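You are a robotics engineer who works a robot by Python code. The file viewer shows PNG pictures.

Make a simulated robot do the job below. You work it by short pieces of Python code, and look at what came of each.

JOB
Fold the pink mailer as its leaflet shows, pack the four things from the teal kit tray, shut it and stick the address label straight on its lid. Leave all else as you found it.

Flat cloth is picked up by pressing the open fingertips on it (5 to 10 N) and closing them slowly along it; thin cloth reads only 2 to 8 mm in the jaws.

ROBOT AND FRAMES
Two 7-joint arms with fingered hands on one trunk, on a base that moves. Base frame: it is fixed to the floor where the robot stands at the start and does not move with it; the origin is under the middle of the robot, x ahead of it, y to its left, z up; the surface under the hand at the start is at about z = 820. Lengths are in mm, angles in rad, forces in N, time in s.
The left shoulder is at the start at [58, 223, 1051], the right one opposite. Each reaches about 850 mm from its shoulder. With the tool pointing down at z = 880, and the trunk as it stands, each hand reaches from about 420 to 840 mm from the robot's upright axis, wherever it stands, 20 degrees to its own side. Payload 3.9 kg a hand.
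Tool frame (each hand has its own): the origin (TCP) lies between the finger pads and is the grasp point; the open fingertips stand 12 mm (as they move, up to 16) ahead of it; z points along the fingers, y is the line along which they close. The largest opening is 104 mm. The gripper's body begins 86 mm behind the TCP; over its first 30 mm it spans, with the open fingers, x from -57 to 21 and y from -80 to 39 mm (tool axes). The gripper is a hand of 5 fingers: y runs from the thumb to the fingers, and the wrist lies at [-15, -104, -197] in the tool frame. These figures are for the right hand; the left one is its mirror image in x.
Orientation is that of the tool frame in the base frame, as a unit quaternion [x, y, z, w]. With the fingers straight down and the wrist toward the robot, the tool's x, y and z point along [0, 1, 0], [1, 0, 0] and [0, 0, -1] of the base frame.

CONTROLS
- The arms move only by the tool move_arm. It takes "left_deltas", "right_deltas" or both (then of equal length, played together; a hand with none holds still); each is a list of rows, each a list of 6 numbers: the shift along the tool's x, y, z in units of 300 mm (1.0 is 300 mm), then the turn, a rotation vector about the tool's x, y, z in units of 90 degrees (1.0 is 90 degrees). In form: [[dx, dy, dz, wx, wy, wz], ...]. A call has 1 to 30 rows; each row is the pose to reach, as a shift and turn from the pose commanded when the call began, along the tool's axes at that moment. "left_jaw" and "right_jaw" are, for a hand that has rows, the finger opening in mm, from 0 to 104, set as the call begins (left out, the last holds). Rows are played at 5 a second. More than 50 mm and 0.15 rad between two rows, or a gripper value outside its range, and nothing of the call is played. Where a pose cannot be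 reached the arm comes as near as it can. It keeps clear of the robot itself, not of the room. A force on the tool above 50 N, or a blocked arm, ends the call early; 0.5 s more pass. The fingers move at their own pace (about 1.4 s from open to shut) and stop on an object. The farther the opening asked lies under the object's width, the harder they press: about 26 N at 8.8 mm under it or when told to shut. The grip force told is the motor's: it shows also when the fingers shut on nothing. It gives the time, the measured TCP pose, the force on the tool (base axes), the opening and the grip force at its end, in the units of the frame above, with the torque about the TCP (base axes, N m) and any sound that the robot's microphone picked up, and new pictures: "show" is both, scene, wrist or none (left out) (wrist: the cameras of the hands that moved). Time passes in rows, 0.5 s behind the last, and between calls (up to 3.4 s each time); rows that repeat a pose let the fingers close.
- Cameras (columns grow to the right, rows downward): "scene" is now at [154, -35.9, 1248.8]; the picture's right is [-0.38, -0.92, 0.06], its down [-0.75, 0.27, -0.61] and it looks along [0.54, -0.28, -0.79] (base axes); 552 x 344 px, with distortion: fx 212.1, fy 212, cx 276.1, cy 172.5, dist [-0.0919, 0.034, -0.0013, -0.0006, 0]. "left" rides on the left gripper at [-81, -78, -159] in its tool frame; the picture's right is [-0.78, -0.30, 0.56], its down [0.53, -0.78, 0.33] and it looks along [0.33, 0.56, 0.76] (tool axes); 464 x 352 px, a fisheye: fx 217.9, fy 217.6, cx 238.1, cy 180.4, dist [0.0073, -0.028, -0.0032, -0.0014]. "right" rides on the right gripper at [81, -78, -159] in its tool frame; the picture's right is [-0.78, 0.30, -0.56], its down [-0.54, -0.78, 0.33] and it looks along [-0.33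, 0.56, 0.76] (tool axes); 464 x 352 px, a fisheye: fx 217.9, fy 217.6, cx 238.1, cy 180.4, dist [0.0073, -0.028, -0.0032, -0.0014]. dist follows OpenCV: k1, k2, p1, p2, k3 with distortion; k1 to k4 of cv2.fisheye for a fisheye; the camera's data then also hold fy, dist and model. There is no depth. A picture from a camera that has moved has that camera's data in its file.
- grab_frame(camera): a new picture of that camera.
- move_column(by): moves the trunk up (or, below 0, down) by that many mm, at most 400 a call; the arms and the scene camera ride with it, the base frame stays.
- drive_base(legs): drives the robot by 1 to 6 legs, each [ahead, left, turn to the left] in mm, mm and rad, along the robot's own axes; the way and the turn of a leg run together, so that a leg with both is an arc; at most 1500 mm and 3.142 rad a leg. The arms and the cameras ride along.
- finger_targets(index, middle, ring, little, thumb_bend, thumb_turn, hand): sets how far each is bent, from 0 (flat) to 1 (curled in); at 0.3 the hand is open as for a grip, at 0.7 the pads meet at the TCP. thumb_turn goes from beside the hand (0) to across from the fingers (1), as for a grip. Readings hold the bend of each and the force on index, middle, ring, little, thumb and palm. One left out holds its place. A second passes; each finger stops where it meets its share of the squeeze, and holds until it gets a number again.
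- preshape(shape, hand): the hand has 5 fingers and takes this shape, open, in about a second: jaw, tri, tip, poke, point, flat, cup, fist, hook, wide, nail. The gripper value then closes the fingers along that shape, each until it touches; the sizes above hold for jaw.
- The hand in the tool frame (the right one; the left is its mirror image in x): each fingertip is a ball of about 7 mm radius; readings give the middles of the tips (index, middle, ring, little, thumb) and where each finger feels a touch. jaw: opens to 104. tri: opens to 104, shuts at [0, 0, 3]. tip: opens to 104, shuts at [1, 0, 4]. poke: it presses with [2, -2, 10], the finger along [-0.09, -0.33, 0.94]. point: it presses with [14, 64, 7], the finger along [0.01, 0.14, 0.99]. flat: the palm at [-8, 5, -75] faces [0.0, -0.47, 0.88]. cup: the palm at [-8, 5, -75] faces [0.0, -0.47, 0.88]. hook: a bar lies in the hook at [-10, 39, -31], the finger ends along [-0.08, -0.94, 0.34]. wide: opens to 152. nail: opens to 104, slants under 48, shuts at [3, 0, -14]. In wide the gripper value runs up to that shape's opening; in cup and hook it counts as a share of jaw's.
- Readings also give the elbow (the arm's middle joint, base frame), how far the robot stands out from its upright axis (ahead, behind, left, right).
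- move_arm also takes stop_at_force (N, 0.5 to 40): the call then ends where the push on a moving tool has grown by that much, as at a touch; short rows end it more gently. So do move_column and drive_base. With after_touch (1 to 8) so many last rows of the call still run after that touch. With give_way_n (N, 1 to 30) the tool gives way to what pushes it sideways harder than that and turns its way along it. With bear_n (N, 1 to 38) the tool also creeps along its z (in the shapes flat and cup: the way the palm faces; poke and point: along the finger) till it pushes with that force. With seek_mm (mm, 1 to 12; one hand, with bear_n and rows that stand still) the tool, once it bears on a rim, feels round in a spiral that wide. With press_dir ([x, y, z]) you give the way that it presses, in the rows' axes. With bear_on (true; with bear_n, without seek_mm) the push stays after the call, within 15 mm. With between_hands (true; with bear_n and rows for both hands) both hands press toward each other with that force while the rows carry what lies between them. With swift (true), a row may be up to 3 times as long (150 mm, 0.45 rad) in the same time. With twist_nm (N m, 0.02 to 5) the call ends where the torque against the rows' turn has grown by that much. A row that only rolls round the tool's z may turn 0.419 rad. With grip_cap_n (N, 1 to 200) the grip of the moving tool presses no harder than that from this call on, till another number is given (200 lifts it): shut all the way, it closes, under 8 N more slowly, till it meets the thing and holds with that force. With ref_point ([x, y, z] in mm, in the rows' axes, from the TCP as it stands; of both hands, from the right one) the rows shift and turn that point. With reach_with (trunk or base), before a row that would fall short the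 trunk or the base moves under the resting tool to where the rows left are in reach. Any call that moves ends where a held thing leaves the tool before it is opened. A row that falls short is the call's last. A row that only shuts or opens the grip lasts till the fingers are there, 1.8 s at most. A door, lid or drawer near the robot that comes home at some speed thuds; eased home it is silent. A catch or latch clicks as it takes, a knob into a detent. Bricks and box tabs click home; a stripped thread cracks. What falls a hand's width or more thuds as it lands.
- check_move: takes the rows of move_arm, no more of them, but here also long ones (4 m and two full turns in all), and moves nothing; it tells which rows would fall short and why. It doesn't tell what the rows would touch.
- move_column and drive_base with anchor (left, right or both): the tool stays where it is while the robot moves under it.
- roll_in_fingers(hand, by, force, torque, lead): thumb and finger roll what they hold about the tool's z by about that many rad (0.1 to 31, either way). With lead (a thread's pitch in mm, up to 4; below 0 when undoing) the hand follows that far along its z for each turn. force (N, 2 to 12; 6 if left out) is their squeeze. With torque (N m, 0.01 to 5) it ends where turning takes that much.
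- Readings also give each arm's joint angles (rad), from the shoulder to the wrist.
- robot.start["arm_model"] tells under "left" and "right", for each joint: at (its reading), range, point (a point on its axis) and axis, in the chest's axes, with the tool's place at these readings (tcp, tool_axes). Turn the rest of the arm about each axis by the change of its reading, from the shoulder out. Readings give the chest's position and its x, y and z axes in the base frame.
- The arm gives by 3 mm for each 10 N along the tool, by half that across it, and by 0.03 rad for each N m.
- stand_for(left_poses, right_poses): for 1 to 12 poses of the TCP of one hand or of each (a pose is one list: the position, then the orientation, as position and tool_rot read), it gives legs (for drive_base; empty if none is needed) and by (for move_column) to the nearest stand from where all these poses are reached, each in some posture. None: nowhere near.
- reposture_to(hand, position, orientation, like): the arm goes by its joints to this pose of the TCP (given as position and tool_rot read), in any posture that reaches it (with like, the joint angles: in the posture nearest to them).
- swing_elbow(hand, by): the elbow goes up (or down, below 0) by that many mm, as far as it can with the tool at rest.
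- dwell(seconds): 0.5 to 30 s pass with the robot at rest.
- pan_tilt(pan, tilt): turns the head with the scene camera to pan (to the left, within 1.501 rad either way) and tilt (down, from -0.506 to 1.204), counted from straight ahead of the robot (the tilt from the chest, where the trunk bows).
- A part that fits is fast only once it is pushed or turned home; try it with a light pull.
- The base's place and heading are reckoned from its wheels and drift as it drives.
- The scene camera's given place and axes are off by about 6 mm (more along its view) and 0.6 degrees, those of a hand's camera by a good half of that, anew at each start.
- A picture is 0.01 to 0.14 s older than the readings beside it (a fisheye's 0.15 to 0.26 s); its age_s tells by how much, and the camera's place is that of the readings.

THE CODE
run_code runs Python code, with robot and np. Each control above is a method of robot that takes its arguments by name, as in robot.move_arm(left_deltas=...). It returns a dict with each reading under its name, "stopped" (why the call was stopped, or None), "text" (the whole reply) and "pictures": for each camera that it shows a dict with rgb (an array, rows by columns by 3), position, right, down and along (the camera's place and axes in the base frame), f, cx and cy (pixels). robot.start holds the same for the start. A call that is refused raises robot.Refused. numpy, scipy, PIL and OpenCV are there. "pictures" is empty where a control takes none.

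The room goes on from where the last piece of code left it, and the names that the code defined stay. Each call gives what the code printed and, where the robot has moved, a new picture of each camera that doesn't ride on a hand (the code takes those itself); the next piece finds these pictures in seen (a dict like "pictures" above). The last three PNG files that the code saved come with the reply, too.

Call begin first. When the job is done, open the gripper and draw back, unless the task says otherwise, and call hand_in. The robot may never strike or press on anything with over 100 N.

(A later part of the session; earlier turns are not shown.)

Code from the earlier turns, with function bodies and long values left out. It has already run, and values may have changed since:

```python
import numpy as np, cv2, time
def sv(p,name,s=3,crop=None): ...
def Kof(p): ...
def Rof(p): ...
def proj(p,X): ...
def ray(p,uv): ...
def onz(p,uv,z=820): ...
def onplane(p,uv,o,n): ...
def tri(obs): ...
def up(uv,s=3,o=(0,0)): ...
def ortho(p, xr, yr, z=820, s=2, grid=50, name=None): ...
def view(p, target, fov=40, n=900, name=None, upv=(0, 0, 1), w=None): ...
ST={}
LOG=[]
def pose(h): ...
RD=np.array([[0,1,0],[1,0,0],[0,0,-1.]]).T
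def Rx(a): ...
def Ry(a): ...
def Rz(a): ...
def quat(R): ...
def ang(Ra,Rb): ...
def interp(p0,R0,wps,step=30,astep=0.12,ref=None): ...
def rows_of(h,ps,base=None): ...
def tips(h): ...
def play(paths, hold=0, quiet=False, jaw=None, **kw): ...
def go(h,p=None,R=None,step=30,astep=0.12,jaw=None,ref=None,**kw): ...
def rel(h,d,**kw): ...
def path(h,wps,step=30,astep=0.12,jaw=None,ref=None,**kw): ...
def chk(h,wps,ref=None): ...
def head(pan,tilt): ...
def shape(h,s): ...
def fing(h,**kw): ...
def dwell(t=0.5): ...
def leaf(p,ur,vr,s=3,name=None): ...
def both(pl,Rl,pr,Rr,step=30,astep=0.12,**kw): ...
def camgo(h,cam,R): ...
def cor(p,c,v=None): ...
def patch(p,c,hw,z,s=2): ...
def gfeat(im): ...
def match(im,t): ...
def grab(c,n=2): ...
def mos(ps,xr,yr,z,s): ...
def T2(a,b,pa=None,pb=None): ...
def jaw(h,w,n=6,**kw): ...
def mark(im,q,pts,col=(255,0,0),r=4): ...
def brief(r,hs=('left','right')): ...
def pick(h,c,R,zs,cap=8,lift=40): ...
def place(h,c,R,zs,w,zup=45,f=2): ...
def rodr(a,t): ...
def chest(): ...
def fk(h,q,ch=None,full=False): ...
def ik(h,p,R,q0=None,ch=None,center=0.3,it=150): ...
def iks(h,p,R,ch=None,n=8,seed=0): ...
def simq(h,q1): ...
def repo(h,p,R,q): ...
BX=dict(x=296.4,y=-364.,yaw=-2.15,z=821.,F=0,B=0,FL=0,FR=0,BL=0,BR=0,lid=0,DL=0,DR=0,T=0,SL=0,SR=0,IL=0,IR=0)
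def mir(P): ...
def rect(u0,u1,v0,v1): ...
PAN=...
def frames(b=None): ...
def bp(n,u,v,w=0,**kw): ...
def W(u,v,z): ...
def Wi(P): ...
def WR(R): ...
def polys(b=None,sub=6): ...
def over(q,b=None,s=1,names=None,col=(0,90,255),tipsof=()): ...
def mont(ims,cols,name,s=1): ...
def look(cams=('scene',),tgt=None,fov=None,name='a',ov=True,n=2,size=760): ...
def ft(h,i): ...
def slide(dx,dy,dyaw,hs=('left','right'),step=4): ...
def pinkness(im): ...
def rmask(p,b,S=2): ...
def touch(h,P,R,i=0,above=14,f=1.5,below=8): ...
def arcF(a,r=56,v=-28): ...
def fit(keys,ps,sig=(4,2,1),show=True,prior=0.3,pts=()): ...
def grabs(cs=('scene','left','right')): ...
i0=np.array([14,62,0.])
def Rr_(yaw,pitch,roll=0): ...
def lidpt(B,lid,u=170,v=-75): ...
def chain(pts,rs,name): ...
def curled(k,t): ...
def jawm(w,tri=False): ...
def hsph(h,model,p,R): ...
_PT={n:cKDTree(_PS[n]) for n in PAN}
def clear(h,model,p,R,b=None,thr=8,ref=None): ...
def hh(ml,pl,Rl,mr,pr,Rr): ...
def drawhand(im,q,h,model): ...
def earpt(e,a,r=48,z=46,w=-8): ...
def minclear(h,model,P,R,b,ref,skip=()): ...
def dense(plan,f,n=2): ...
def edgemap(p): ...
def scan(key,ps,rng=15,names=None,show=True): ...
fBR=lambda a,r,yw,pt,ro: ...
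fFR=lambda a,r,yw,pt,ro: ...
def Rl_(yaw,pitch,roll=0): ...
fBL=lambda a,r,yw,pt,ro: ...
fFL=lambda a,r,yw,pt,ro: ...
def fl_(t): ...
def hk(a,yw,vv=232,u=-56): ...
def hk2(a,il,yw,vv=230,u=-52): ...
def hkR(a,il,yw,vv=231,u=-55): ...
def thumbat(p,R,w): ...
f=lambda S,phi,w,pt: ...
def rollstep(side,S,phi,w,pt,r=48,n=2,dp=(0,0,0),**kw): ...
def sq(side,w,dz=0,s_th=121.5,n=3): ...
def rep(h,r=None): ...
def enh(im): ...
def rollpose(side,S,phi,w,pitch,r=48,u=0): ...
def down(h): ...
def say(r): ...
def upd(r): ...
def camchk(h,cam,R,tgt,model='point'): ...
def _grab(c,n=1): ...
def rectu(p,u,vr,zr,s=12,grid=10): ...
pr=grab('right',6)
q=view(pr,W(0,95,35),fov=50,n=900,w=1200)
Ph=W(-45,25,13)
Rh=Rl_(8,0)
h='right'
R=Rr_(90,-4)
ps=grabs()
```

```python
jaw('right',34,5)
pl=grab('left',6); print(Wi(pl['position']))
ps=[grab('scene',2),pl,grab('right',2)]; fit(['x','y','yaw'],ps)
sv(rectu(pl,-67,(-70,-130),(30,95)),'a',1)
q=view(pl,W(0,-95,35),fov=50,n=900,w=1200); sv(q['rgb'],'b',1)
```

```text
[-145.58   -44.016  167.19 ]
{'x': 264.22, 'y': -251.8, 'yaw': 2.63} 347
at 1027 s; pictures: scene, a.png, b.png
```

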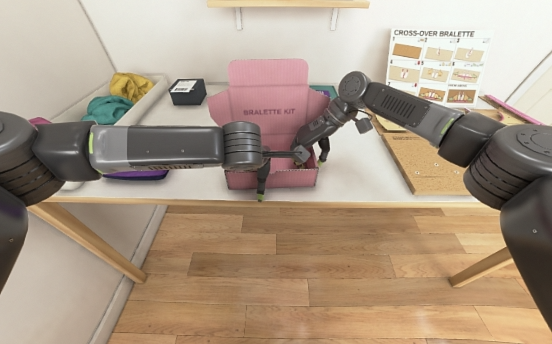

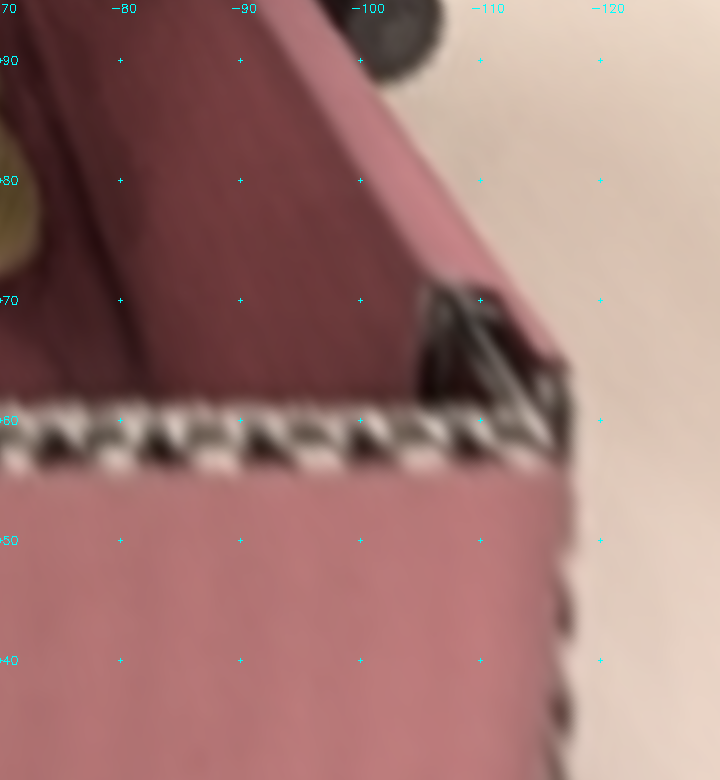

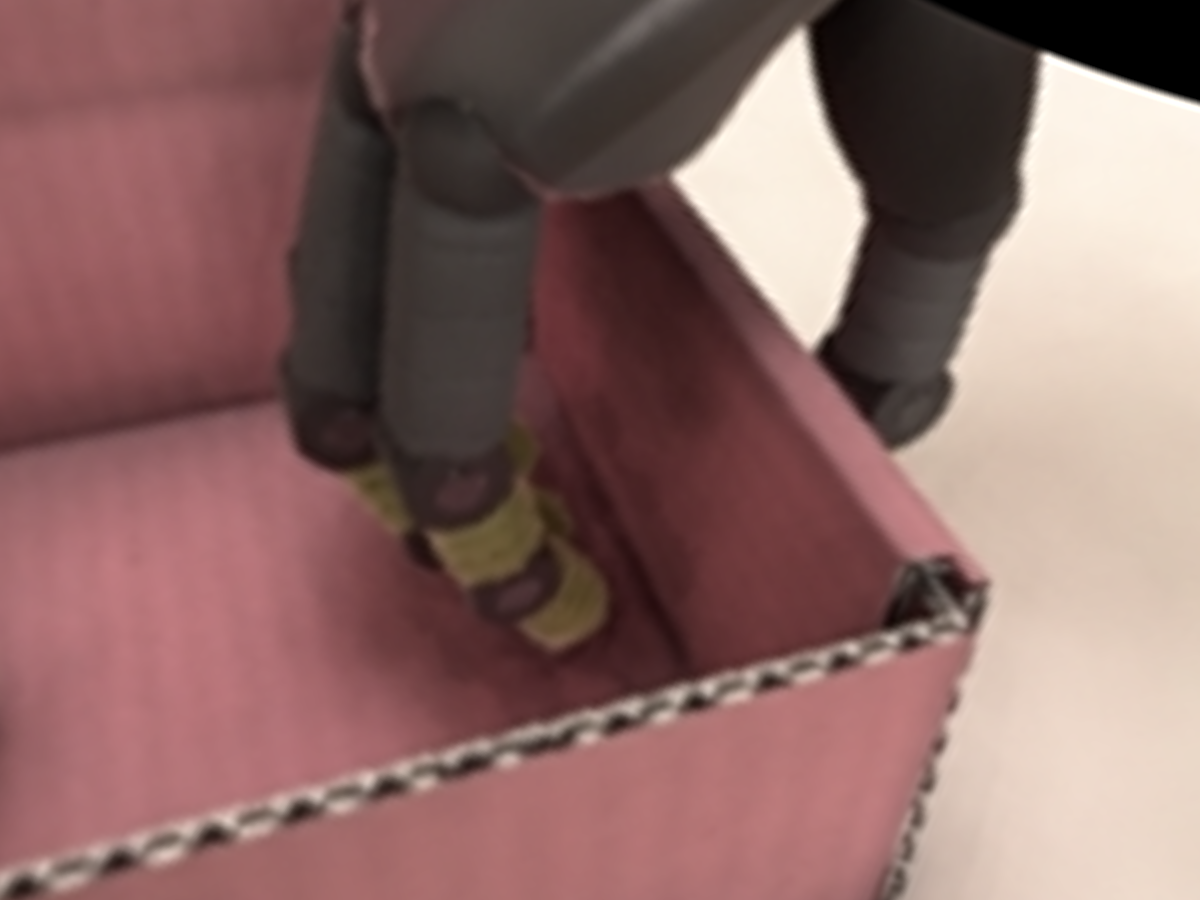

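```python
h='right'; R=Rr_(90,-4)
def st(w,v,z,u=-5,n=3):
    r=go(h,W(u,v,z),R,step=1,jaw=w,hold=n,quiet=True); t=Wi(tips(h))
    print((w,v,z),'w',ST[h+'_width'],'F',np.round(Rz(-BX['yaw'])@ST[h+'_force'],1),'ff',ST[h+'_finger forces'],'idx',np.round(t[0],1),'th',np.round(t[4],1))
for a in [(14,-108,24),(5,-108,24),(1,-107,24),(1,-107,21),(5,-107,20),(8,-107,20),(8,-105,20),(8,-109,20),(8,-111,20),(11,-109,20),(16,-108,22)]: st(*a)
```

```text
(14, -108, 24) w 15.0 F [-0.5 -1.4  0.6] ff [2.0, 0.2, 1.1, 0.1, 5.0, 0.0] idx [ -11.6 -100.6   19. ] th [  -5.8 -120.    22.7]
(5, -108, 24) w 9.2 F [-1.8 -3.7 -0.1] ff [3.6, 1.5, 0.7, 0.5, 10.4, 0.0] idx [ -10.3 -100.9   19.5] th [  -4.9 -119.9   21.8]
(1, -107, 24) w 6.8 F [-1.6 -5.2  0.6] ff [10.2, 5.6, 1.5, 0.9, 23.1, 0.1] idx [ -9.4 -99.1  19.8] th [  -5.4 -116.5   21.8]
(1, -107, 21) w 6.8 F [-1.  -4.8  1.8] ff [10.5, 5.9, 1.8, 1.2, 23.6, 0.0] idx [ -9.4 -99.1  19.5] th [  -5.6 -116.4   21.6]
(5, -107, 20) w 7.7 F [ 0.4 -3.9  7.1] ff [2.9, 1.8, 0.7, 1.0, 10.1, 0.0] idx [-11.1 -97.2  18.3] th [  -4.1 -116.5   21. ]
(8, -107, 20) w 8.6 F [ 1.  -0.5  0.2] ff [0.3, 0.0, 0.6, 0.3, 2.0, 0.0] idx [-13.1 -96.5  11.2] th [  -6.  -118.7   14.2]
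(8, -105, 20) w 7.7 F [ 0.1 -0.8 -0.9] ff [0.1, 0.0, 0.4, 0.2, 1.3, 0.0] idx [-12.1 -96.5  15. ] th [  -6.2 -118.7   17.1]
(8, -109, 20) w 6.9 F [-1.6  1.2 -0.9] ff [0.3, 0.0, 1.2, 0.8, 1.1, 0.1] idx [-10.6 -97.2  15.1] th [  -4.3 -119.8   17.4]
(8, -111, 20) w 5.9 F [-0.8  3.5 -0.6] ff [0.9, 0.3, 1.9, 1.5, 0.5, 0.0] idx [ -11.  -101.8   15.6] th [  -4.7 -125.4   18.2]
(11, -109, 20) w 9.3 F [-0.2 -0.4 -0.1] ff [0.0, 0.1, 0.0, 0.1, 0.1, 0.0] idx [-12.1 -97.1  14.5] th [  -6.3 -124.8   17.2]
(16, -108, 22) w 13.3 F [-0.9 -1.   1.3] ff [0.0, 0.0, 0.0, 0.0, 0.3, 0.1] idx [ -9.7 -92.7  17.9] th [  -4.2 -122.8   20.6]
at 1048 s; pictures: scene
```

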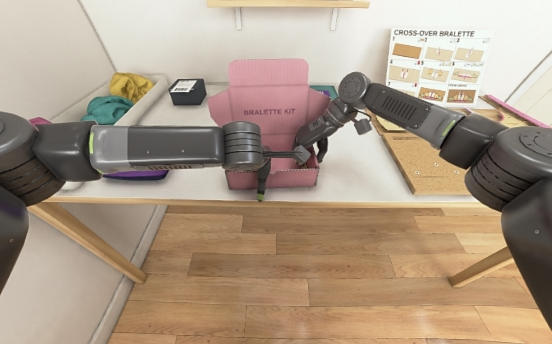

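```python
jaw(h,34,5)
rel(h,(0,0,100),step=15,quiet=True)
go(h,W(-20,-190,140),Rr_(90,0),quiet=True)
shape(h,'point'); dwell(0.5)
print(ST[h+'_fingertips'], i0)
ps=grabs(); fit(['x','y','yaw'],ps)
R=Rr_(80,0)
for u in (-38,25):
    print(clear(h,'point',W(u,-109,79),R,ref=i0), hh(jawm(104),*pose('left'),'point',W(u,-109,79)-R@i0,R))
for u in (-38,25):
    go(h,W(u,-108.5,95),R,ref=i0,quiet=True); go(h,W(u,-108.5,85),R,ref=i0,quiet=True)
    r=go(h,W(u,-108.5,72),R,ref=i0,step=1.5,stop_at_force=3); print(np.round(Wi(tips(h)[0]),1))
    r=play({h:[pose(h)]*10},bear_n=16,press_dir=down(h),quiet=True); print(np.round(Wi(tips(h)[0]),1),ST[h+'_force'])
    rel(h,(0,0,25),step=5,quiet=True)
```

```text
[[14.4, 63.0, 0.9], [-10.9, -7.2, -57.7], [-25.0, -10.6, -62.0], [-37.0, -9.6, -65.7], [17.3, 31.2, -26.8]] [14. 62.  0.]
{'x': 264.33, 'y': -255.12, 'yaw': 2.85} 288
i2/sR:1 i2/IR:1 i2/SR:2 i2/FR:6 hands palm/i1:102
palm/DR:-10 f3_0/DR:-7 i2/sR:1 i2/IR:1 f2_0/DR:1 f3_1/DR:1 i2/SR:2 f2_1/DR:3 i2/BR:5 hands palm/i1:107
R p=[ 236.9 -428.9  897.4] F=[-0.4 -0.4  1.1] w=0.1 ff=[1.9, 0.0, 0.1, 0.1, 0.1, 0.0] |  STOP stopped in row 9 (right hand): the force on the tool changed by as muc ['left_still pressing with: 10', 'left_touch: [-, [8.6, 63.0, 11.0], -, -, -]', 'right_touch: [[13.8, 64.6, 5.1], -, -, -, -]']
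[ -38.  -108.1   78.2]
   SOUND 1060.9 heard: click, click
  off target right [-0.2 -0.4 -4.3] 0.036
[ -38.2 -108.6   76.2] [-1.6, -2.4, 16.1]
  off target right [ -0.2   0.9 -10.8] 0.042
R p=[ 301.5 -424.5  896. ] F=[-0.3 -1.   1. ] w=96.0 ff=[1.3, 0.1, 0.1, 0.6, 0.1, 0.4] |  STOP stopped in row 8 (right hand): the force on the tool changed by as muc ['left_still pressing with: 10', 'left_touch: [-, [8.3, 62.5, 10.6], -, -, -]', 'right_touch: [[14.6, 64.6, 5.2], -, -, [-42.8, 23.4, -81.1], -]']
[  26.8 -106.8   75.4]
[  26.5 -106.2   76.5] [-1.0, -4.0, 16.7]
  off target right [ 0.5 -0.6 -9.8] 0.041
at 1071 s; pictures: scene
```

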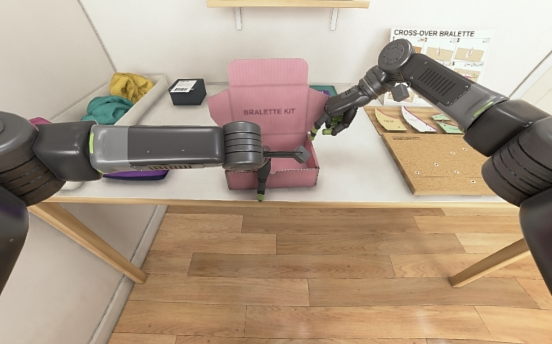

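```python
go('right',W(-50,-230,160),Rr_(70,0),quiet=True)
rel('left',(0,0,15),step=4,quiet=True); rel('left',(0,0,110),step=15,quiet=True)
go('left',W(-60,220,170),Rl_(20,0),quiet=True)
go('right',W(-60,-260,170),Rr_(20,0),quiet=True)
shape('right','wide'); shape('left','tri')
ps=grabs(); BX.update(SL=89,SR=89); fit(['x','y','yaw','B','DR','DL','T','lid'],ps)
def armclear(h,q=None,ch=None,thr=60,b=None):
    q=np.array(ST[h+'_joint angles']) if q is None else q
    _,_,pts,_=fk(h,q,ch,True); T=frames({**BX,**(b or {})})
    segs=[('upper',pts[1],pts[3],62),('fore',pts[3],pts[5],50)]
    best=(999,'')
    for nm,a,c,r in segs:
        S=a+(c-a)*np.linspace(0,1,25)[:,None]
        for n in PAN:
            d=_PT[n].query((S-T[n][1])@T[n][0])[0].min()-r
            if d<best[0]: best=(round(d),nm+'/'+n)
    return best,np.round(pts[3]),np.round(pts[5])
for h in ('left','right'):
    print(h,armclear(h),ST[h+'_elbow'],np.round(fk(h,np.array(ST[h+'_joint angles']),None,True)[2]))
print(ST['right_fingertips'],ST['right_width'],ST['stands out'])
```

```text
off target left [-0.7 -0.1 -6.9] 0.026
{'x': 263.29, 'y': -252.96, 'yaw': 3.14, 'B': 83.52, 'DR': 18.92, 'DL': 2.12, 'T': 2.37, 'lid': 0.82} 388
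left ((275, 'fore/T'), array([-107.,  221., 1108.]), array([  95.,   10., 1188.])) [-104.3, 221.4, 1108.7] [[-293. -111. 1046.]
 [-294.  -42. 1045.]
 [-243.   40. 1063.]
 [-107.  221. 1108.]
 [ -33.  163. 1137.]
 [  95.   10. 1188.]
 [ 127.    1. 1144.]]
right ((279, 'fore/DR'), array([-110., -748., 1130.]), array([ 127., -570., 1190.])) [-107.8, -752.0, 1128.0] [[-292. -418. 1046.]
 [-291. -488. 1046.]
 [-242. -569. 1070.]
 [-110. -748. 1130.]
 [ -26. -702. 1152.]
 [ 127. -570. 1190.]
 [ 158. -557. 1146.]]
[[6.1, 82.4, -13.5], [-11.2, 83.5, -14.2], [-27.9, 83.5, -17.4], [-45.1, 76.4, -36.2], [-0.2, -82.5, -15.0]] 151.5 [669.0, 425.0, 553.0, 556.0]
at 1082 s; pictures: scene
```

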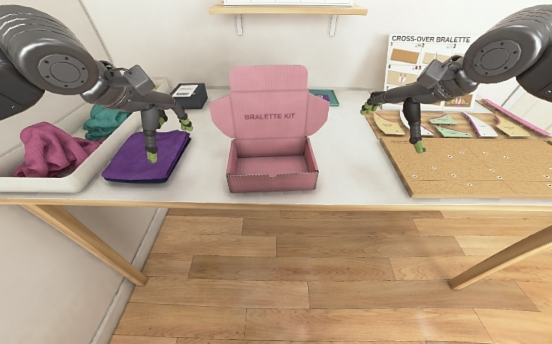

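```python
go('left',(200,70,985),Rz(-15)@RD,quiet=True); go('right',(200,-590,985),Rz(15)@RD,quiet=True)
cp,cR=chest()
for dx,dy in [(340,0),(340,-40),(320,-40),(340,-70)]:
    ch=(cp+[dx,dy,0],cR); print('shift',dx,dy)
    for h,P,R in [('right',(763,-317,826),Rz(16)@RD),('right',(763,-317,900),Rz(16)@RD),('right',(745,-470,830),RD),('left',(620,-146,830),Rz(-9)@RD),('left',(745,-156,830),RD)]:
        q,e,m=ik(h,np.array(P,float),R,ch=ch)
        print(' ',h,P,round(e,1),round(m,2),armclear(h,q,ch))
```

```text
shift 340 0
  right (763, -317, 826) 1.3 0.09 ((-23, 'upper/DR'), array([ 369., -422., 1035.]), array([ 665., -360., 1023.]))
  right (763, -317, 900) 2.7 0.06 ((9, 'upper/DR'), array([ 367., -417., 1075.]), array([ 664., -361., 1096.]))
  right (745, -470, 830) 0.0 0.79 ((109, 'upper/DR'), array([ 357., -591., 1013.]), array([ 641., -485., 1027.]))
  left (620, -146, 830) 0.0 0.81 ((71, 'fore/DL'), array([ 328.,  120., 1009.]), array([ 519., -115., 1027.]))
  left (745, -156, 830) 0.0 0.57 ((17, 'upper/DL'), array([ 370.,   -6., 1015.]), array([ 641., -141., 1027.]))
shift 340 -40
  right (763, -317, 826) 15.0 0.0 ((-21, 'upper/DR'), array([ 360., -428., 1035.]), array([ 655., -362., 1017.]))
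  right (763, -317, 900) 15.7 0.0 ((11, 'upper/DR'), array([ 359., -428., 1072.]), array([ 654., -363., 1090.]))
  right (745, -470, 830) 0.0 0.71 ((128, 'upper/DR'), array([ 364., -608., 1014.]), array([ 641., -485., 1027.]))
  left (620, -146, 830) 0.0 0.84 ((60, 'fore/DL'), array([ 312.,  105., 1007.]), array([ 519., -115., 1027.]))
  left (745, -156, 830) 0.0 0.66 ((4, 'upper/DL'), array([ 365.,  -17., 1013.]), array([ 641., -141., 1027.]))
shift 320 -40
  right (763, -317, 826) 38.5 0.0 ((-27, 'upper/DR'), array([ 340., -431., 1028.]), array([ 636., -368., 1008.]))
  right (763, -317, 900) 37.1 0.0 ((5, 'upper/DR'), array([ 340., -431., 1066.]), array([ 636., -367., 1080.]))
  right (745, -470, 830) 0.0 0.55 ((103, 'upper/DR'), array([ 351., -574., 1020.]), array([ 641., -485., 1027.]))
  left (620, -146, 830) 0.0 0.85 ((52, 'fore/DL'), array([ 300.,   93., 1005.]), array([ 519., -115., 1027.]))
  left (745, -156, 830) 0.0 0.49 ((-23, 'upper/DL'), array([ 351.,  -53., 1020.]), array([ 641., -141., 1027.]))
shift 340 -70
  right (763, -317, 826) 25.2 0.0 ((-14, 'upper/DR'), array([ 355., -444., 1031.]), array([ 647., -366., 1013.]))
  right (763, -317, 900) 25.1 0.0 ((15, 'upper/DR'), array([ 355., -444., 1069.]), array([ 647., -366., 1086.]))
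  right (745, -470, 830) 0.0 0.65 ((141, 'upper/DR'), array([ 368., -618., 1015.]), array([ 641., -485., 1027.]))
  left (620, -146, 830) 0.0 0.86 ((52, 'fore/DL'), array([ 299.,   92., 1006.]), array([ 519., -115., 1027.]))
  left (745, -156, 830) 0.0 0.72 ((-8, 'upper/DL'), array([ 360.,  -27., 1012.]), array([ 641., -141., 1027.]))
at 1084 s; pictures: scene
```

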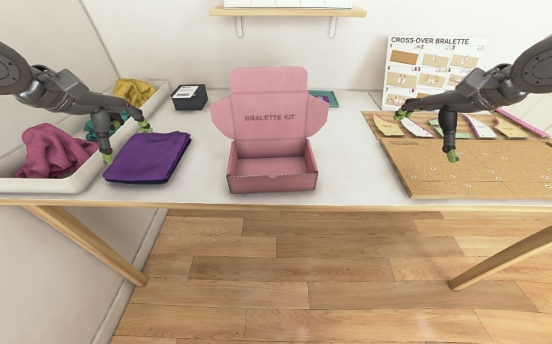

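```python
def base(): return np.array(ST['robot x, y, heading'],float)
def Tb(b): return Rz(np.degrees(b[2])),np.array([b[0],b[1],0.])
def moved(b,P,R=None):
    R0,t0=Tb(base()); R1,t1=Tb(b); M=R1@R0.T
    return (t1+M@(np.asarray(P,float)-t0)) if R is None else (t1+M@(np.asarray(P,float)-t0),M@R)
def chest_at(b): return moved(b,*chest())
def leg(b):
    b0=base(); d=Rz(-np.degrees(b0[2]))@np.array([b[0]-b0[0],b[1]-b0[1],0]); return [float(d[0]),float(d[1]),float(b[2]-b0[2])]
for b in [(-40,-480,0.52),(-30,-470,0.52),(-30,-450,0.44),(-20,-470,0.44),(-50,-480,0.65)]:
    ch=chest_at(b); print('base',b,'left hand',np.round(moved(b,pose('left')[0])),armclear('left',None,ch)[0],'right hand',np.round(moved(b,pose('right')[0])))
    for h,P,R in [('right',(763,-317,826),Rz(16)@RD),('right',(763,-317,900),Rz(16)@RD),('right',(745,-470,830),RD)]:
        q,e,m=ik(h,np.array(P,float),R,ch=ch)
        print(' ',h,P,round(e,1),round(m,2),armclear(h,q,ch))
```

```text
base (-40, -480, 0.52) left hand [274.  82. 984.] (249, 'fore/DL') right hand [ 601. -490.  987.]
  right (763, -317, 826) 0.0 0.51 ((104, 'upper/DR'), array([ 433., -553., 1019.]), array([ 667., -360., 1023.]))
  right (763, -317, 900) 0.0 0.49 ((109, 'upper/DR'), array([ 433., -549., 1059.]), array([ 667., -360., 1097.]))
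  right (745, -470, 830) 0.0 0.78 ((217, 'upper/DR'), array([ 439., -711., 1018.]), array([ 641., -485., 1027.]))
base (-30, -470, 0.52) left hand [284.  92. 984.] (249, 'fore/DL') right hand [ 611. -480.  987.]
  right (763, -317, 826) 0.0 0.68 ((120, 'upper/DR'), array([ 449., -571., 1015.]), array([ 667., -360., 1023.]))
  right (763, -317, 900) 0.0 0.67 ((124, 'upper/DR'), array([ 450., -568., 1055.]), array([ 667., -360., 1097.]))
  right (745, -470, 830) 0.0 0.77 ((213, 'upper/DR'), array([ 445., -716., 1019.]), array([ 641., -485., 1027.]))
base (-30, -450, 0.44) left hand [328.  85. 984.] (229, 'fore/DL') right hand [ 609. -511.  987.]
  right (763, -317, 826) 0.0 0.58 ((102, 'upper/DR'), array([ 434., -554., 1017.]), array([ 667., -360., 1023.]))
  right (763, -317, 900) 0.0 0.56 ((107, 'upper/DR'), array([ 435., -551., 1057.]), array([ 667., -360., 1097.]))
  right (745, -470, 830) 0.0 0.79 ((206, 'upper/DR'), array([ 432., -705., 1017.]), array([ 641., -485., 1027.]))
base (-20, -470, 0.44) left hand [338.  65. 984.] (212, 'fore/DL') right hand [ 619. -531.  987.]
  right (763, -317, 826) 0.0 0.58 ((114, 'upper/DR'), array([ 441., -563., 1017.]), array([ 667., -360., 1023.]))
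  right (763, -317, 900) 0.0 0.56 ((119, 'upper/DR'), array([ 442., -559., 1058.]), array([ 667., -360., 1097.]))
  right (745, -470, 830) 0.0 0.77 ((219, 'upper/DR'), array([ 444., -716., 1018.]), array([ 641., -485., 1027.]))
base (-50, -480, 0.65) left hand [189. 118. 984.] (305, 'upper/F') right hand [ 587. -407.  987.]
  right (763, -317, 826) 0.0 0.74 ((119, 'upper/DR'), array([ 451., -573., 1014.]), array([ 667., -360., 1023.]))
  right (763, -317, 900) 0.0 0.72 ((123, 'upper/DR'), array([ 453., -570., 1053.]), array([ 667., -360., 1097.]))
  right (745, -470, 830) 0.0 0.78 ((206, 'upper/DR'), array([ 442., -714., 1020.]), array([ 641., -485., 1027.]))
at 1084 s; pictures: none, as the robot has not moved
```

```python
def mc(h,model,P,R,b=None):
    S,rr,nm=hsph(h,model,P,R); T=frames({**BX,**(b or {})})
    return min((_PT[n].query((S-T[n][1])@T[n][0])[0]-rr).min() for n in PAN)
def simdrive(bs):
    b0=base(); m={'left':999,'right':999}
    for b1 in bs:
        b1=np.array(b1,float)
        for t in np.linspace(0,1,10):
            b=b0+(b1-b0)*t
            for h in m: m[h]=min(m[h],round(mc(h,jawm(130),*moved(b,*pose(h)))),armclear(h,None,chest_at(b))[0][0])
        b0=b1
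    return m
def drive(bs,**kw):
    for b in bs:
        r=upd(robot.drive_base(legs=[leg(b)],**kw))
        print('base',base(),r['stopped'])
        if r['stopped']: break
    return r
go('right',(170,-680,990),RD,quiet=True)
bs=[(-280,-470,0.5),(-40,-470,0.5)]
m=simdrive(bs); print(m)
if min(m.values())>40:
    drive(bs)
    p=head(-0.3,0.62); ps=grab('scene',3); sv(ps,'a',2.5)
    print(pose('right')[0],ST['stands out'])
```

```text
off target right [-4.7  1.6  1.8] 0.008
{'left': 142, 'right': 157}
base [-238.1   -440.7      0.497] None
base [ -42.3   -472.8      0.505] None
[ 611.2 -587.2  991.2] [632.0, 425.0, 581.0, 602.0]
at 1091 s; pictures: scene, a.png
```

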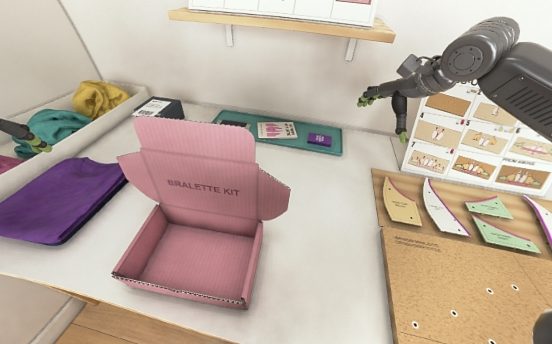

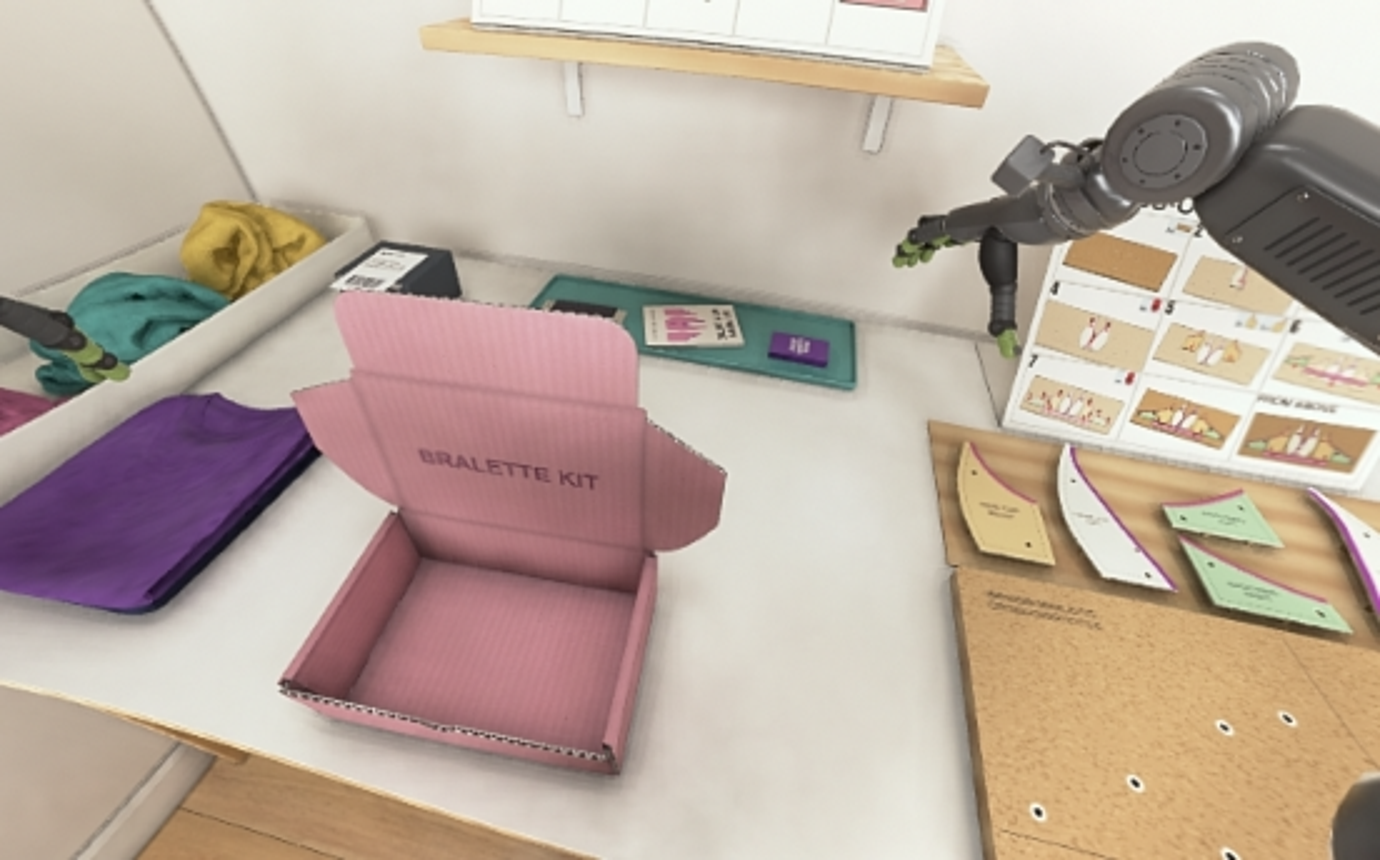

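```python
def leg(b):
    b0=base(); th=b[2]-b0[2]
    d=Rz(-np.degrees(b0[2]+th/2))@np.array([b[0]-b0[0],b[1]-b0[1],0])*(1 if abs(th)<1e-3 else (th/2)/np.sin(th/2)); return [float(d[0]),float(d[1]),float(th)]
fit(['x','y','yaw'],[ps])
h='right'; Rb=Rz(16)@RD
path(h,[((590,-520,900),Rb),((700,-400,875),Rb)],step=30)
print(armclear(h),ST[h+'_elbow'])
pr=grab('right',4); psn=grab('scene',4)
a=ortho(pr,(660,860),(-540,-200),z=830,s=3); b=ortho(psn,(660,860),(-540,-200),z=830,s=3)
mont([a,b],1,'a'); sv(pr,'b',2)
```

```text
{'x': 261.17, 'y': -252.2, 'yaw': 3.18} 132
R p=[ 700.8 -400.2  876.1] F=[ 0.6 -0.7  0. ] w=151.5 ff=[0.0, 0.0, 0.1, 0.0, 0.1, 0.0] |   
((200, 'fore/DR'), array([ 438., -697., 1089.]), array([ 602., -442., 1073.])) [437.5, -701.6, 1092.1]
at 1094 s; pictures: scene, a.png, b.png
```

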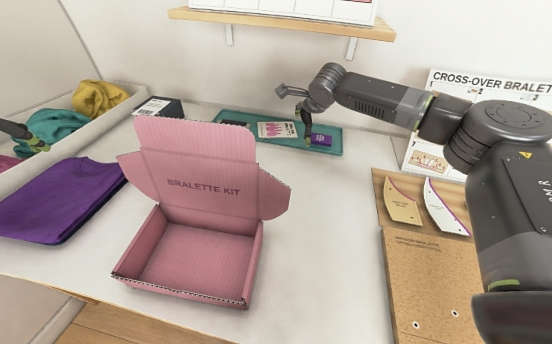

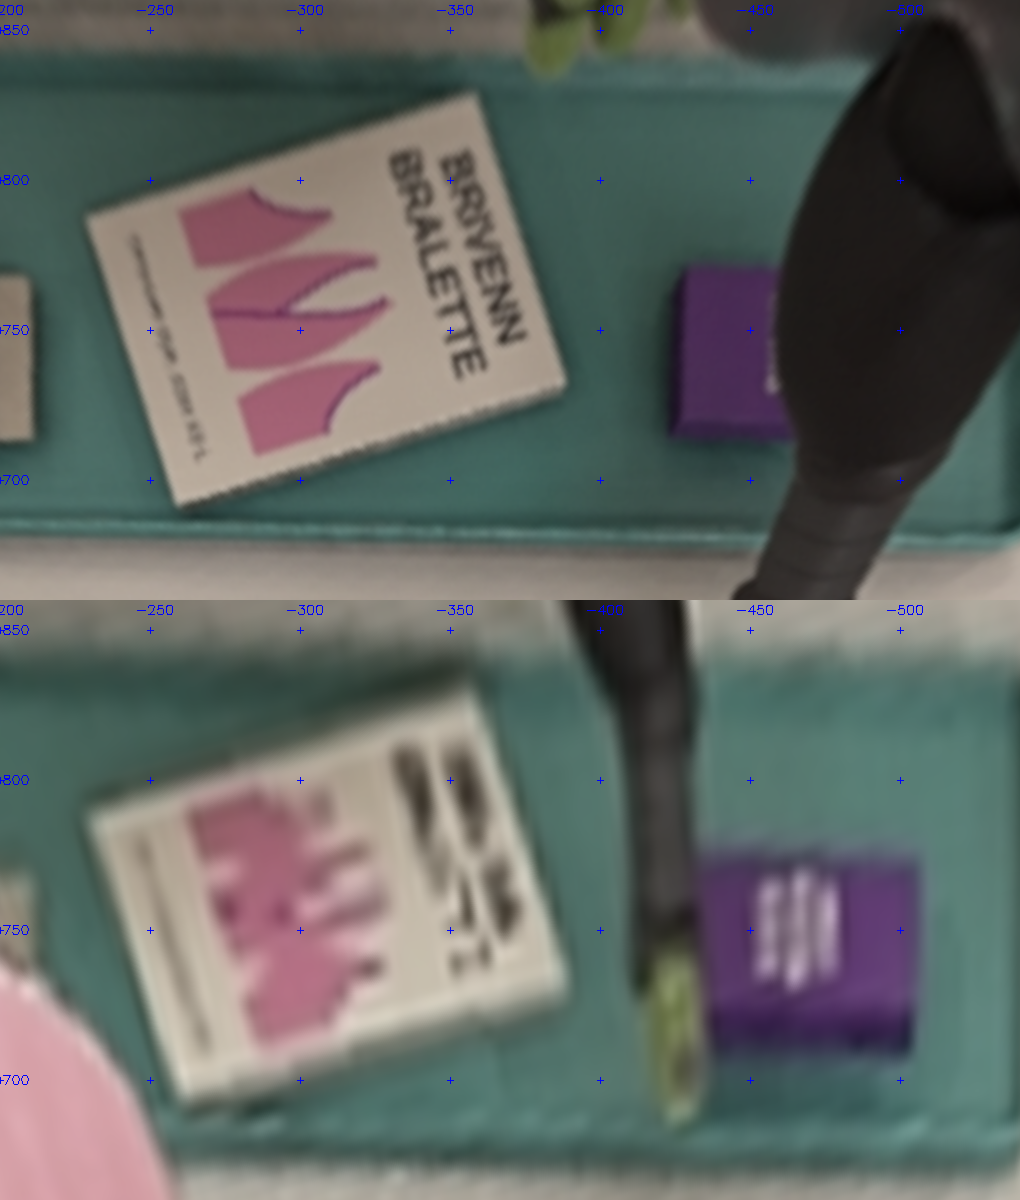

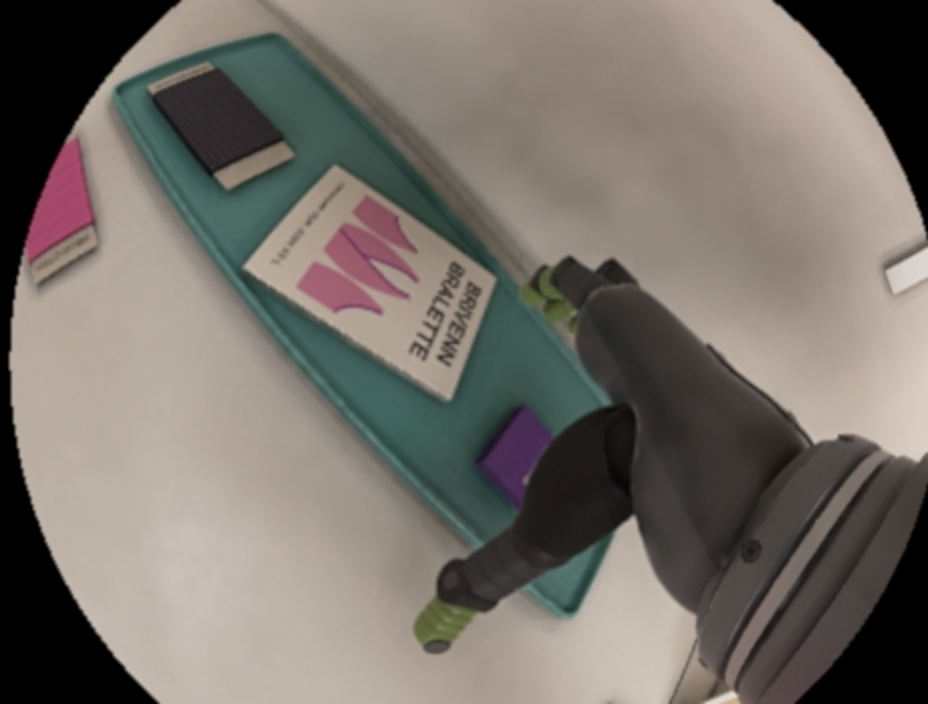

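```python
WT={}
for w in (146,136,126,114,100):
    jaw(h,w,5); WT[w]=np.array(ST[h+'_fingertips']); print(w,ST[h+'_width'],WT[w].tolist())
```

```text
146 146.6 [[5.2, 79.2, -12.4], [-11.1, 80.5, -10.4], [-28.8, 80.9, -13.7], [-45.2, 73.9, -33.4], [-0.4, -80.8, -12.0]]
136 136.4 [[5.4, 74.4, -7.6], [-11.4, 74.7, -7.1], [-27.9, 76.5, -10.3], [-42.4, 70.5, -30.5], [0.4, -75.3, -7.9]]
126 126.5 [[6.3, 69.6, -3.9], [-11.0, 69.7, -2.5], [-27.7, 71.2, -6.4], [-42.0, 67.6, -26.9], [-0.3, -69.1, -4.4]]
114 115.0 [[6.3, 63.0, 0.2], [-11.5, 64.1, 1.5], [-26.5, 64.4, -2.9], [-43.0, 61.3, -23.0], [0.3, -64.1, -0.8]]
100 99.6 [[5.7, 55.0, 4.6], [-10.4, 56.8, 4.2], [-27.9, 57.7, -0.9], [-42.5, 56.1, -17.8], [0.2, -58.0, 2.2]]
at 1104 s; pictures: scene
```

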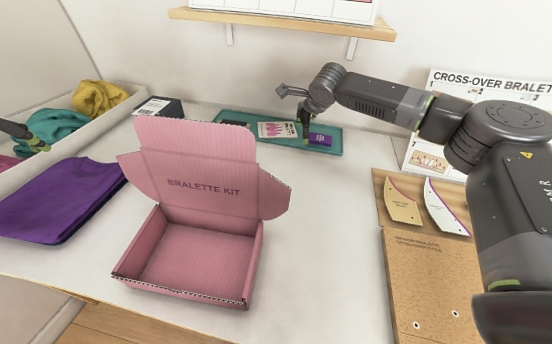

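```python
Rb=Rz(17.4)@RD; c=(760,-309)
jaw(h,116,4)
go(h,(c[0],c[1],862),Rb,quiet=True); r=go(h,(c[0],c[1],846),Rb,hold=1); print(armclear(h))
pr=grab('right',3); q=view(pr,(c[0],c[1],828),fov=60,n=700,w=900); sv(q['rgb'],'a',1)
print(np.round(tips(h),1))
im=ortho(pr,(660,860),(-440,-200),z=830,s=3)
for t in tips(h): cv2.circle(im,(int((-200-t[1])*3),int((860-t[0])*3)),21,(255,255,0),1)
sv(im,'b',1)
```

```text
R p=[ 760.7 -309.7  845.5] F=[ 0.6 -0.9  0.2] w=113.9 ff=[0.1, 0.0, 0.0, 0.0, 0.1, 0.1] |   
((113, 'upper/DR'), array([ 436., -556., 1053.]), array([ 663., -355., 1044.]))
[[ 820.7 -284.4  845.5]
 [ 825.5 -301.3  844.5]
 [ 831.8 -315.6  848.5]
 [ 833.6 -332.1  869.2]
 [ 697.1 -329.4  847.2]]
at 1108 s; pictures: scene, a.png, b.png
```

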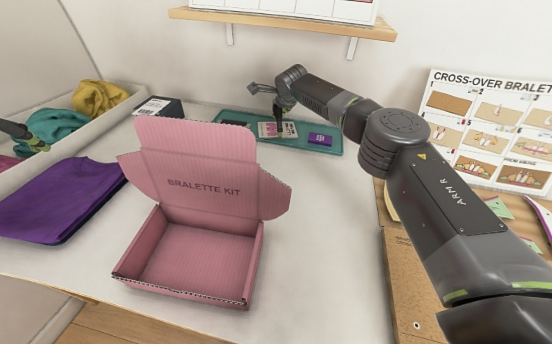

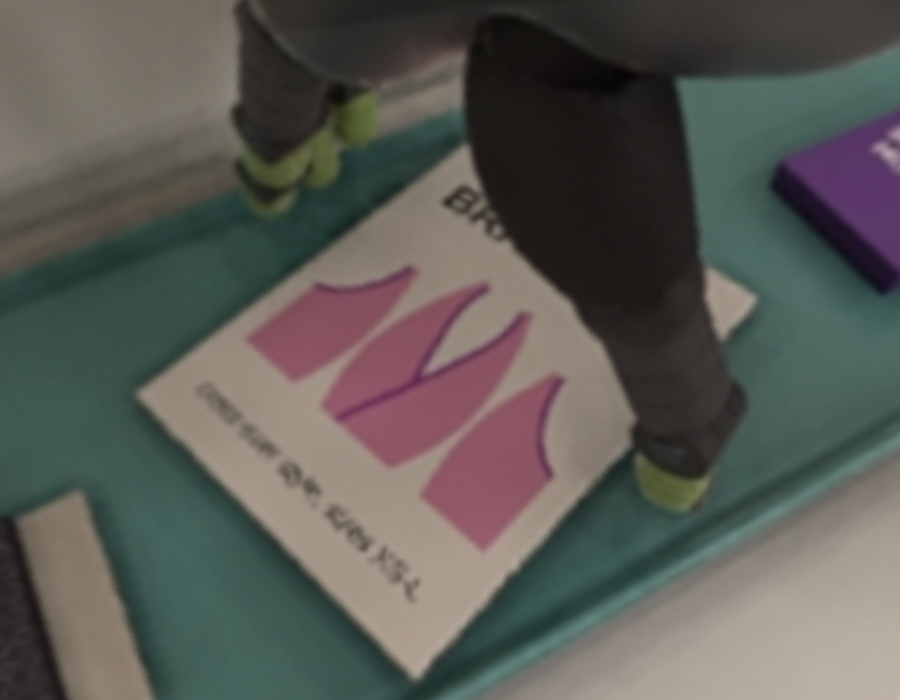

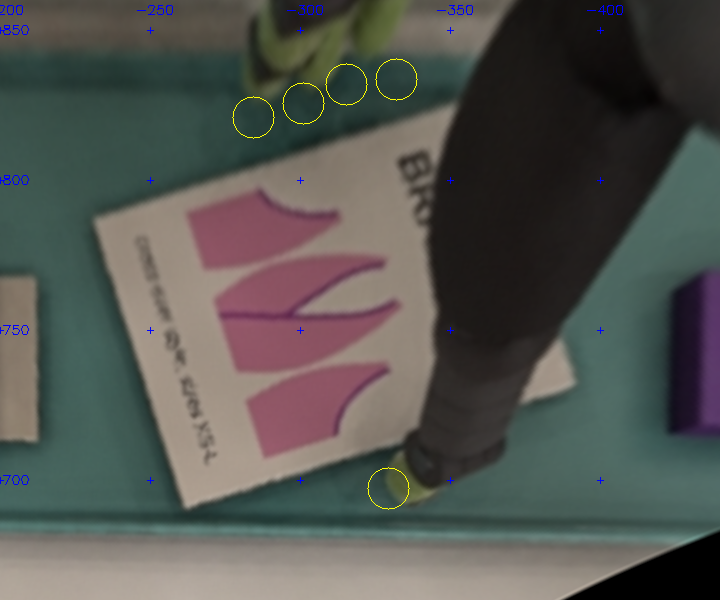

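```python
c=(758.3,-307)
jaw(h,110,4)
go(h,(c[0],c[1],843),Rb,hold=1,quiet=True)
r=go(h,(c[0],c[1],829),Rb,step=1.5,stop_at_force=2); print(np.round(tips(h),1))
z=pose(h)[0][2]
go(h,(c[0],c[1],z+1.5),Rb,quiet=True)
r=jaw(h,60,10,grip_cap_n=8); brief(r,[h]); print(np.round(tips(h),1))
rel(h,(0,0,25),step=5)
pr=grab('right',3); q=view(pr,(c[0],c[1],840),fov=70,n=700,w=900); sv(q['rgb'],'a',1)
```

```text
R p=[ 758.  -306.6  834.4] F=[-0.1 -0.4  1.9] w=105.8 ff=[0.0, 1.4, 0.1, 0.0, 0.0, 0.0] |  STOP stopped in row 9 (right hand): the force on the tool changed by as muc ['right_touch: [-, [-9.4, 65.4, 10.0], -, -, -]']
[[ 811.4 -283.2  832. ]
 [ 820.9 -298.   833. ]
 [ 826.  -312.8  835.5]
 [ 827.9 -330.1  855.4]
 [ 697.5 -325.5  833.8]]
R p=[ 759.1 -305.9  838.1] F=[ 0.  -0.6  4.3] w=87.2 ff=[3.8, 1.0, 0.2, 0.0, 6.6, 0.0] |   ['left_mean force: [-0.05, 0.0, -0.14]', 'right_mean force: [-0.44, -0.23, 3.3]', 'right_touch: [[6.2, 47.1, 6.0], [-11.1, 46.0, 5.9], -, -, [0.3, -53.4, 7.0]]']
[[ 805.9 -284.6  833.7]
 [ 811.8 -300.3  833.4]
 [ 815.2 -316.9  837.1]
 [ 816.  -331.6  851.9]
 [ 704.9 -323.4  835.8]]
R p=[ 759.6 -306.   848.4] F=[-0.6 -0.3 -0.5] w=64.0 ff=[0.0, 0.0, 0.1, 0.1, 0.0, 0.0] |  STOP stopped in row 4 (right hand): the held thing left the tool; the comma
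at 1117 s; pictures: scene, a.png
```

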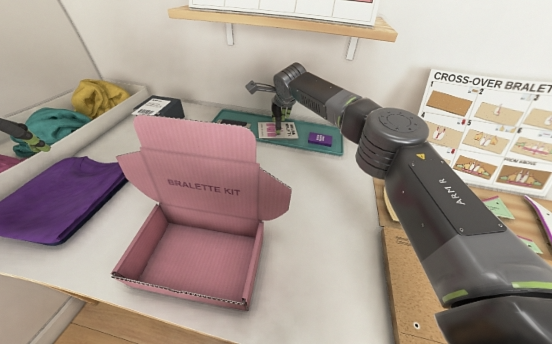

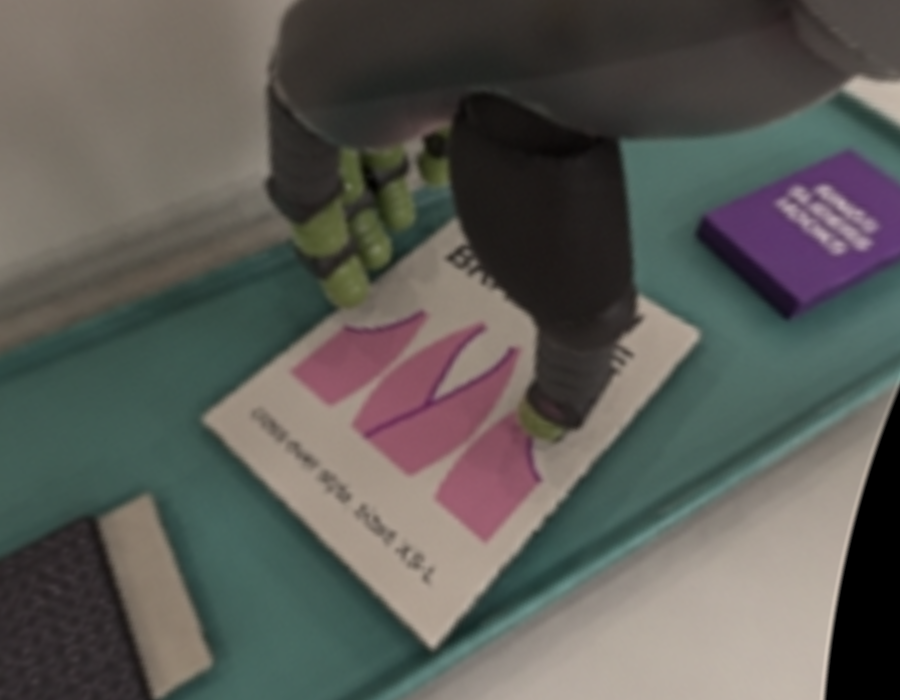

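```python
jaw(h,112,6,grip_cap_n=200)
pr=grab('right',3)
im=ortho(pr,(660,860),(-440,-200),z=831,s=3)
for t in tips(h): cv2.circle(im,(int((-200-t[1])*3),int((860-t[0])*3)),21,(255,255,0),1)
sv(im,'b',1); print(np.round(tips(h),1)); print(np.round(Rr_(0,10),3), np.round(WR(RD@Rx(10)),3))
```

```text
[[ 817.1 -282.6  847.5]
 [ 823.3 -298.1  846.2]
 [ 828.  -312.9  851. ]
 [ 830.3 -328.5  870.5]
 [ 700.  -325.2  849.4]]
[[-0.055  0.983  0.173]
 [ 0.998  0.055  0.01 ]
 [ 0.     0.174 -0.985]] [[-0.055  0.983 -0.173]
 [ 0.998  0.055 -0.01 ]
 [ 0.    -0.174 -0.985]]
at 1119 s; pictures: scene, b.png
```

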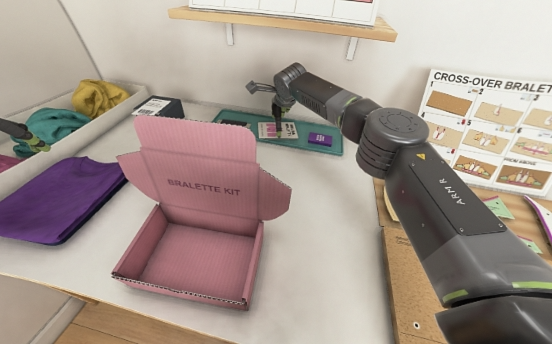

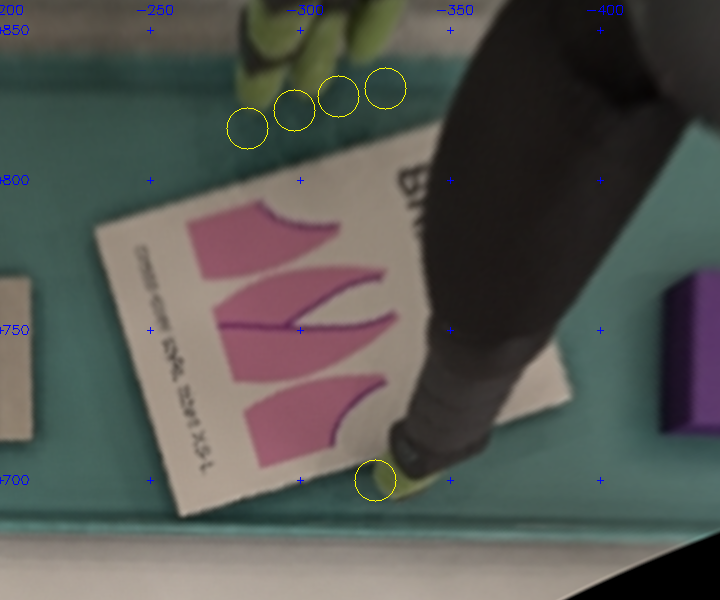

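```python
c=(756.5,-312); Rb=Rz(17)@RD@Rx(-1.6)
go(h,(c[0],c[1],843),Rb,hold=1,quiet=True); print(np.round(tips(h),1))
r=go(h,(c[0],c[1],829),Rb,step=1.5,stop_at_force=2.5); print(np.round(tips(h),1))
r=play({h:[pose(h)]*5},bear_n=4); print(np.round(tips(h),1))
r=play({h:[pose(h)]*10},jaw={h:80},bear_n=4,grip_cap_n=10); print(np.round(tips(h),1)); print(ST[h+'_fingertips'])
pr=grab('right',3); q=view(pr,(c[0],c[1],830),fov=60,n=700,w=900); sv(q['rgb'],'a',1)
```

```text
[[ 814.3 -289.8  843.4]
 [ 820.4 -305.4  842.1]
 [ 824.8 -320.2  846.9]
 [ 826.6 -336.   866.3]
 [ 696.8 -331.2  842.1]]
R p=[ 756.  -312.4  834. ] F=[-0.3 -1.   1.3] w=111.9 ff=[0.0, 0.0, 0.0, 0.0, 1.4, 0.0] |  STOP stopped in row 10 (right hand): the force on the tool changed by as mu ['right_touch: [-, -, -, -, [-0.5, -63.6, 5.3]]']
[[ 813.6 -288.7  834.7]
 [ 819.8 -304.3  833.4]
 [ 824.3 -319.1  838.2]
 [ 826.  -334.9  857.5]
 [ 696.3 -330.9  833. ]]
R p=[ 756.  -312.4  833.7] F=[0.3 0.6 5.3] w=112.5 ff=[0.1, 1.4, 0.1, 0.0, 2.5, 0.0] |   ['left_mean force: [0.11, 0.15, -0.14]', 'right_mean force: [0.35, -0.37, 3.08]', 'right_touch: [-, [-8.5, 66.5, 8.5], -, -, [-0.5, -64.5, 5.4]]']
[[ 813.6 -288.7  834.5]
 [ 819.8 -304.3  833.2]
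 [ 824.3 -319.1  838. ]
 [ 826.  -334.9  857.4]
 [ 695.  -331.2  833.5]]
R p=[ 756.6 -311.9  835.7] F=[2.  0.4 3.4] w=96.3 ff=[7.1, 5.1, 1.8, 0.1, 11.0, 0.0] |   ['left_mean force: [-0.14, 0.04, -0.15]', 'right_mean force: [1.07, 0.23, 4.98]', 'right_touch: [[6.5, 46.8, 4.1], [-9.8, 47.0, 5.4], [-26.3, 46.4, 4.1], -, [0.0, -54.0, 1.6]]']
[[ 803.8 -290.9  832.5]
 [ 808.1 -307.5  834. ]
 [ 812.  -323.2  837.2]
 [ 810.8 -340.2  850.7]
 [ 700.1 -329.7  832.2]]
[[6.2, 51.2, 4.6], [-10.9, 50.5, 3.2], [-27.1, 49.6, -0.1], [-43.0, 43.9, -13.7], [-0.4, -59.3, 1.8]]
at 1125 s; pictures: scene, a.png
```

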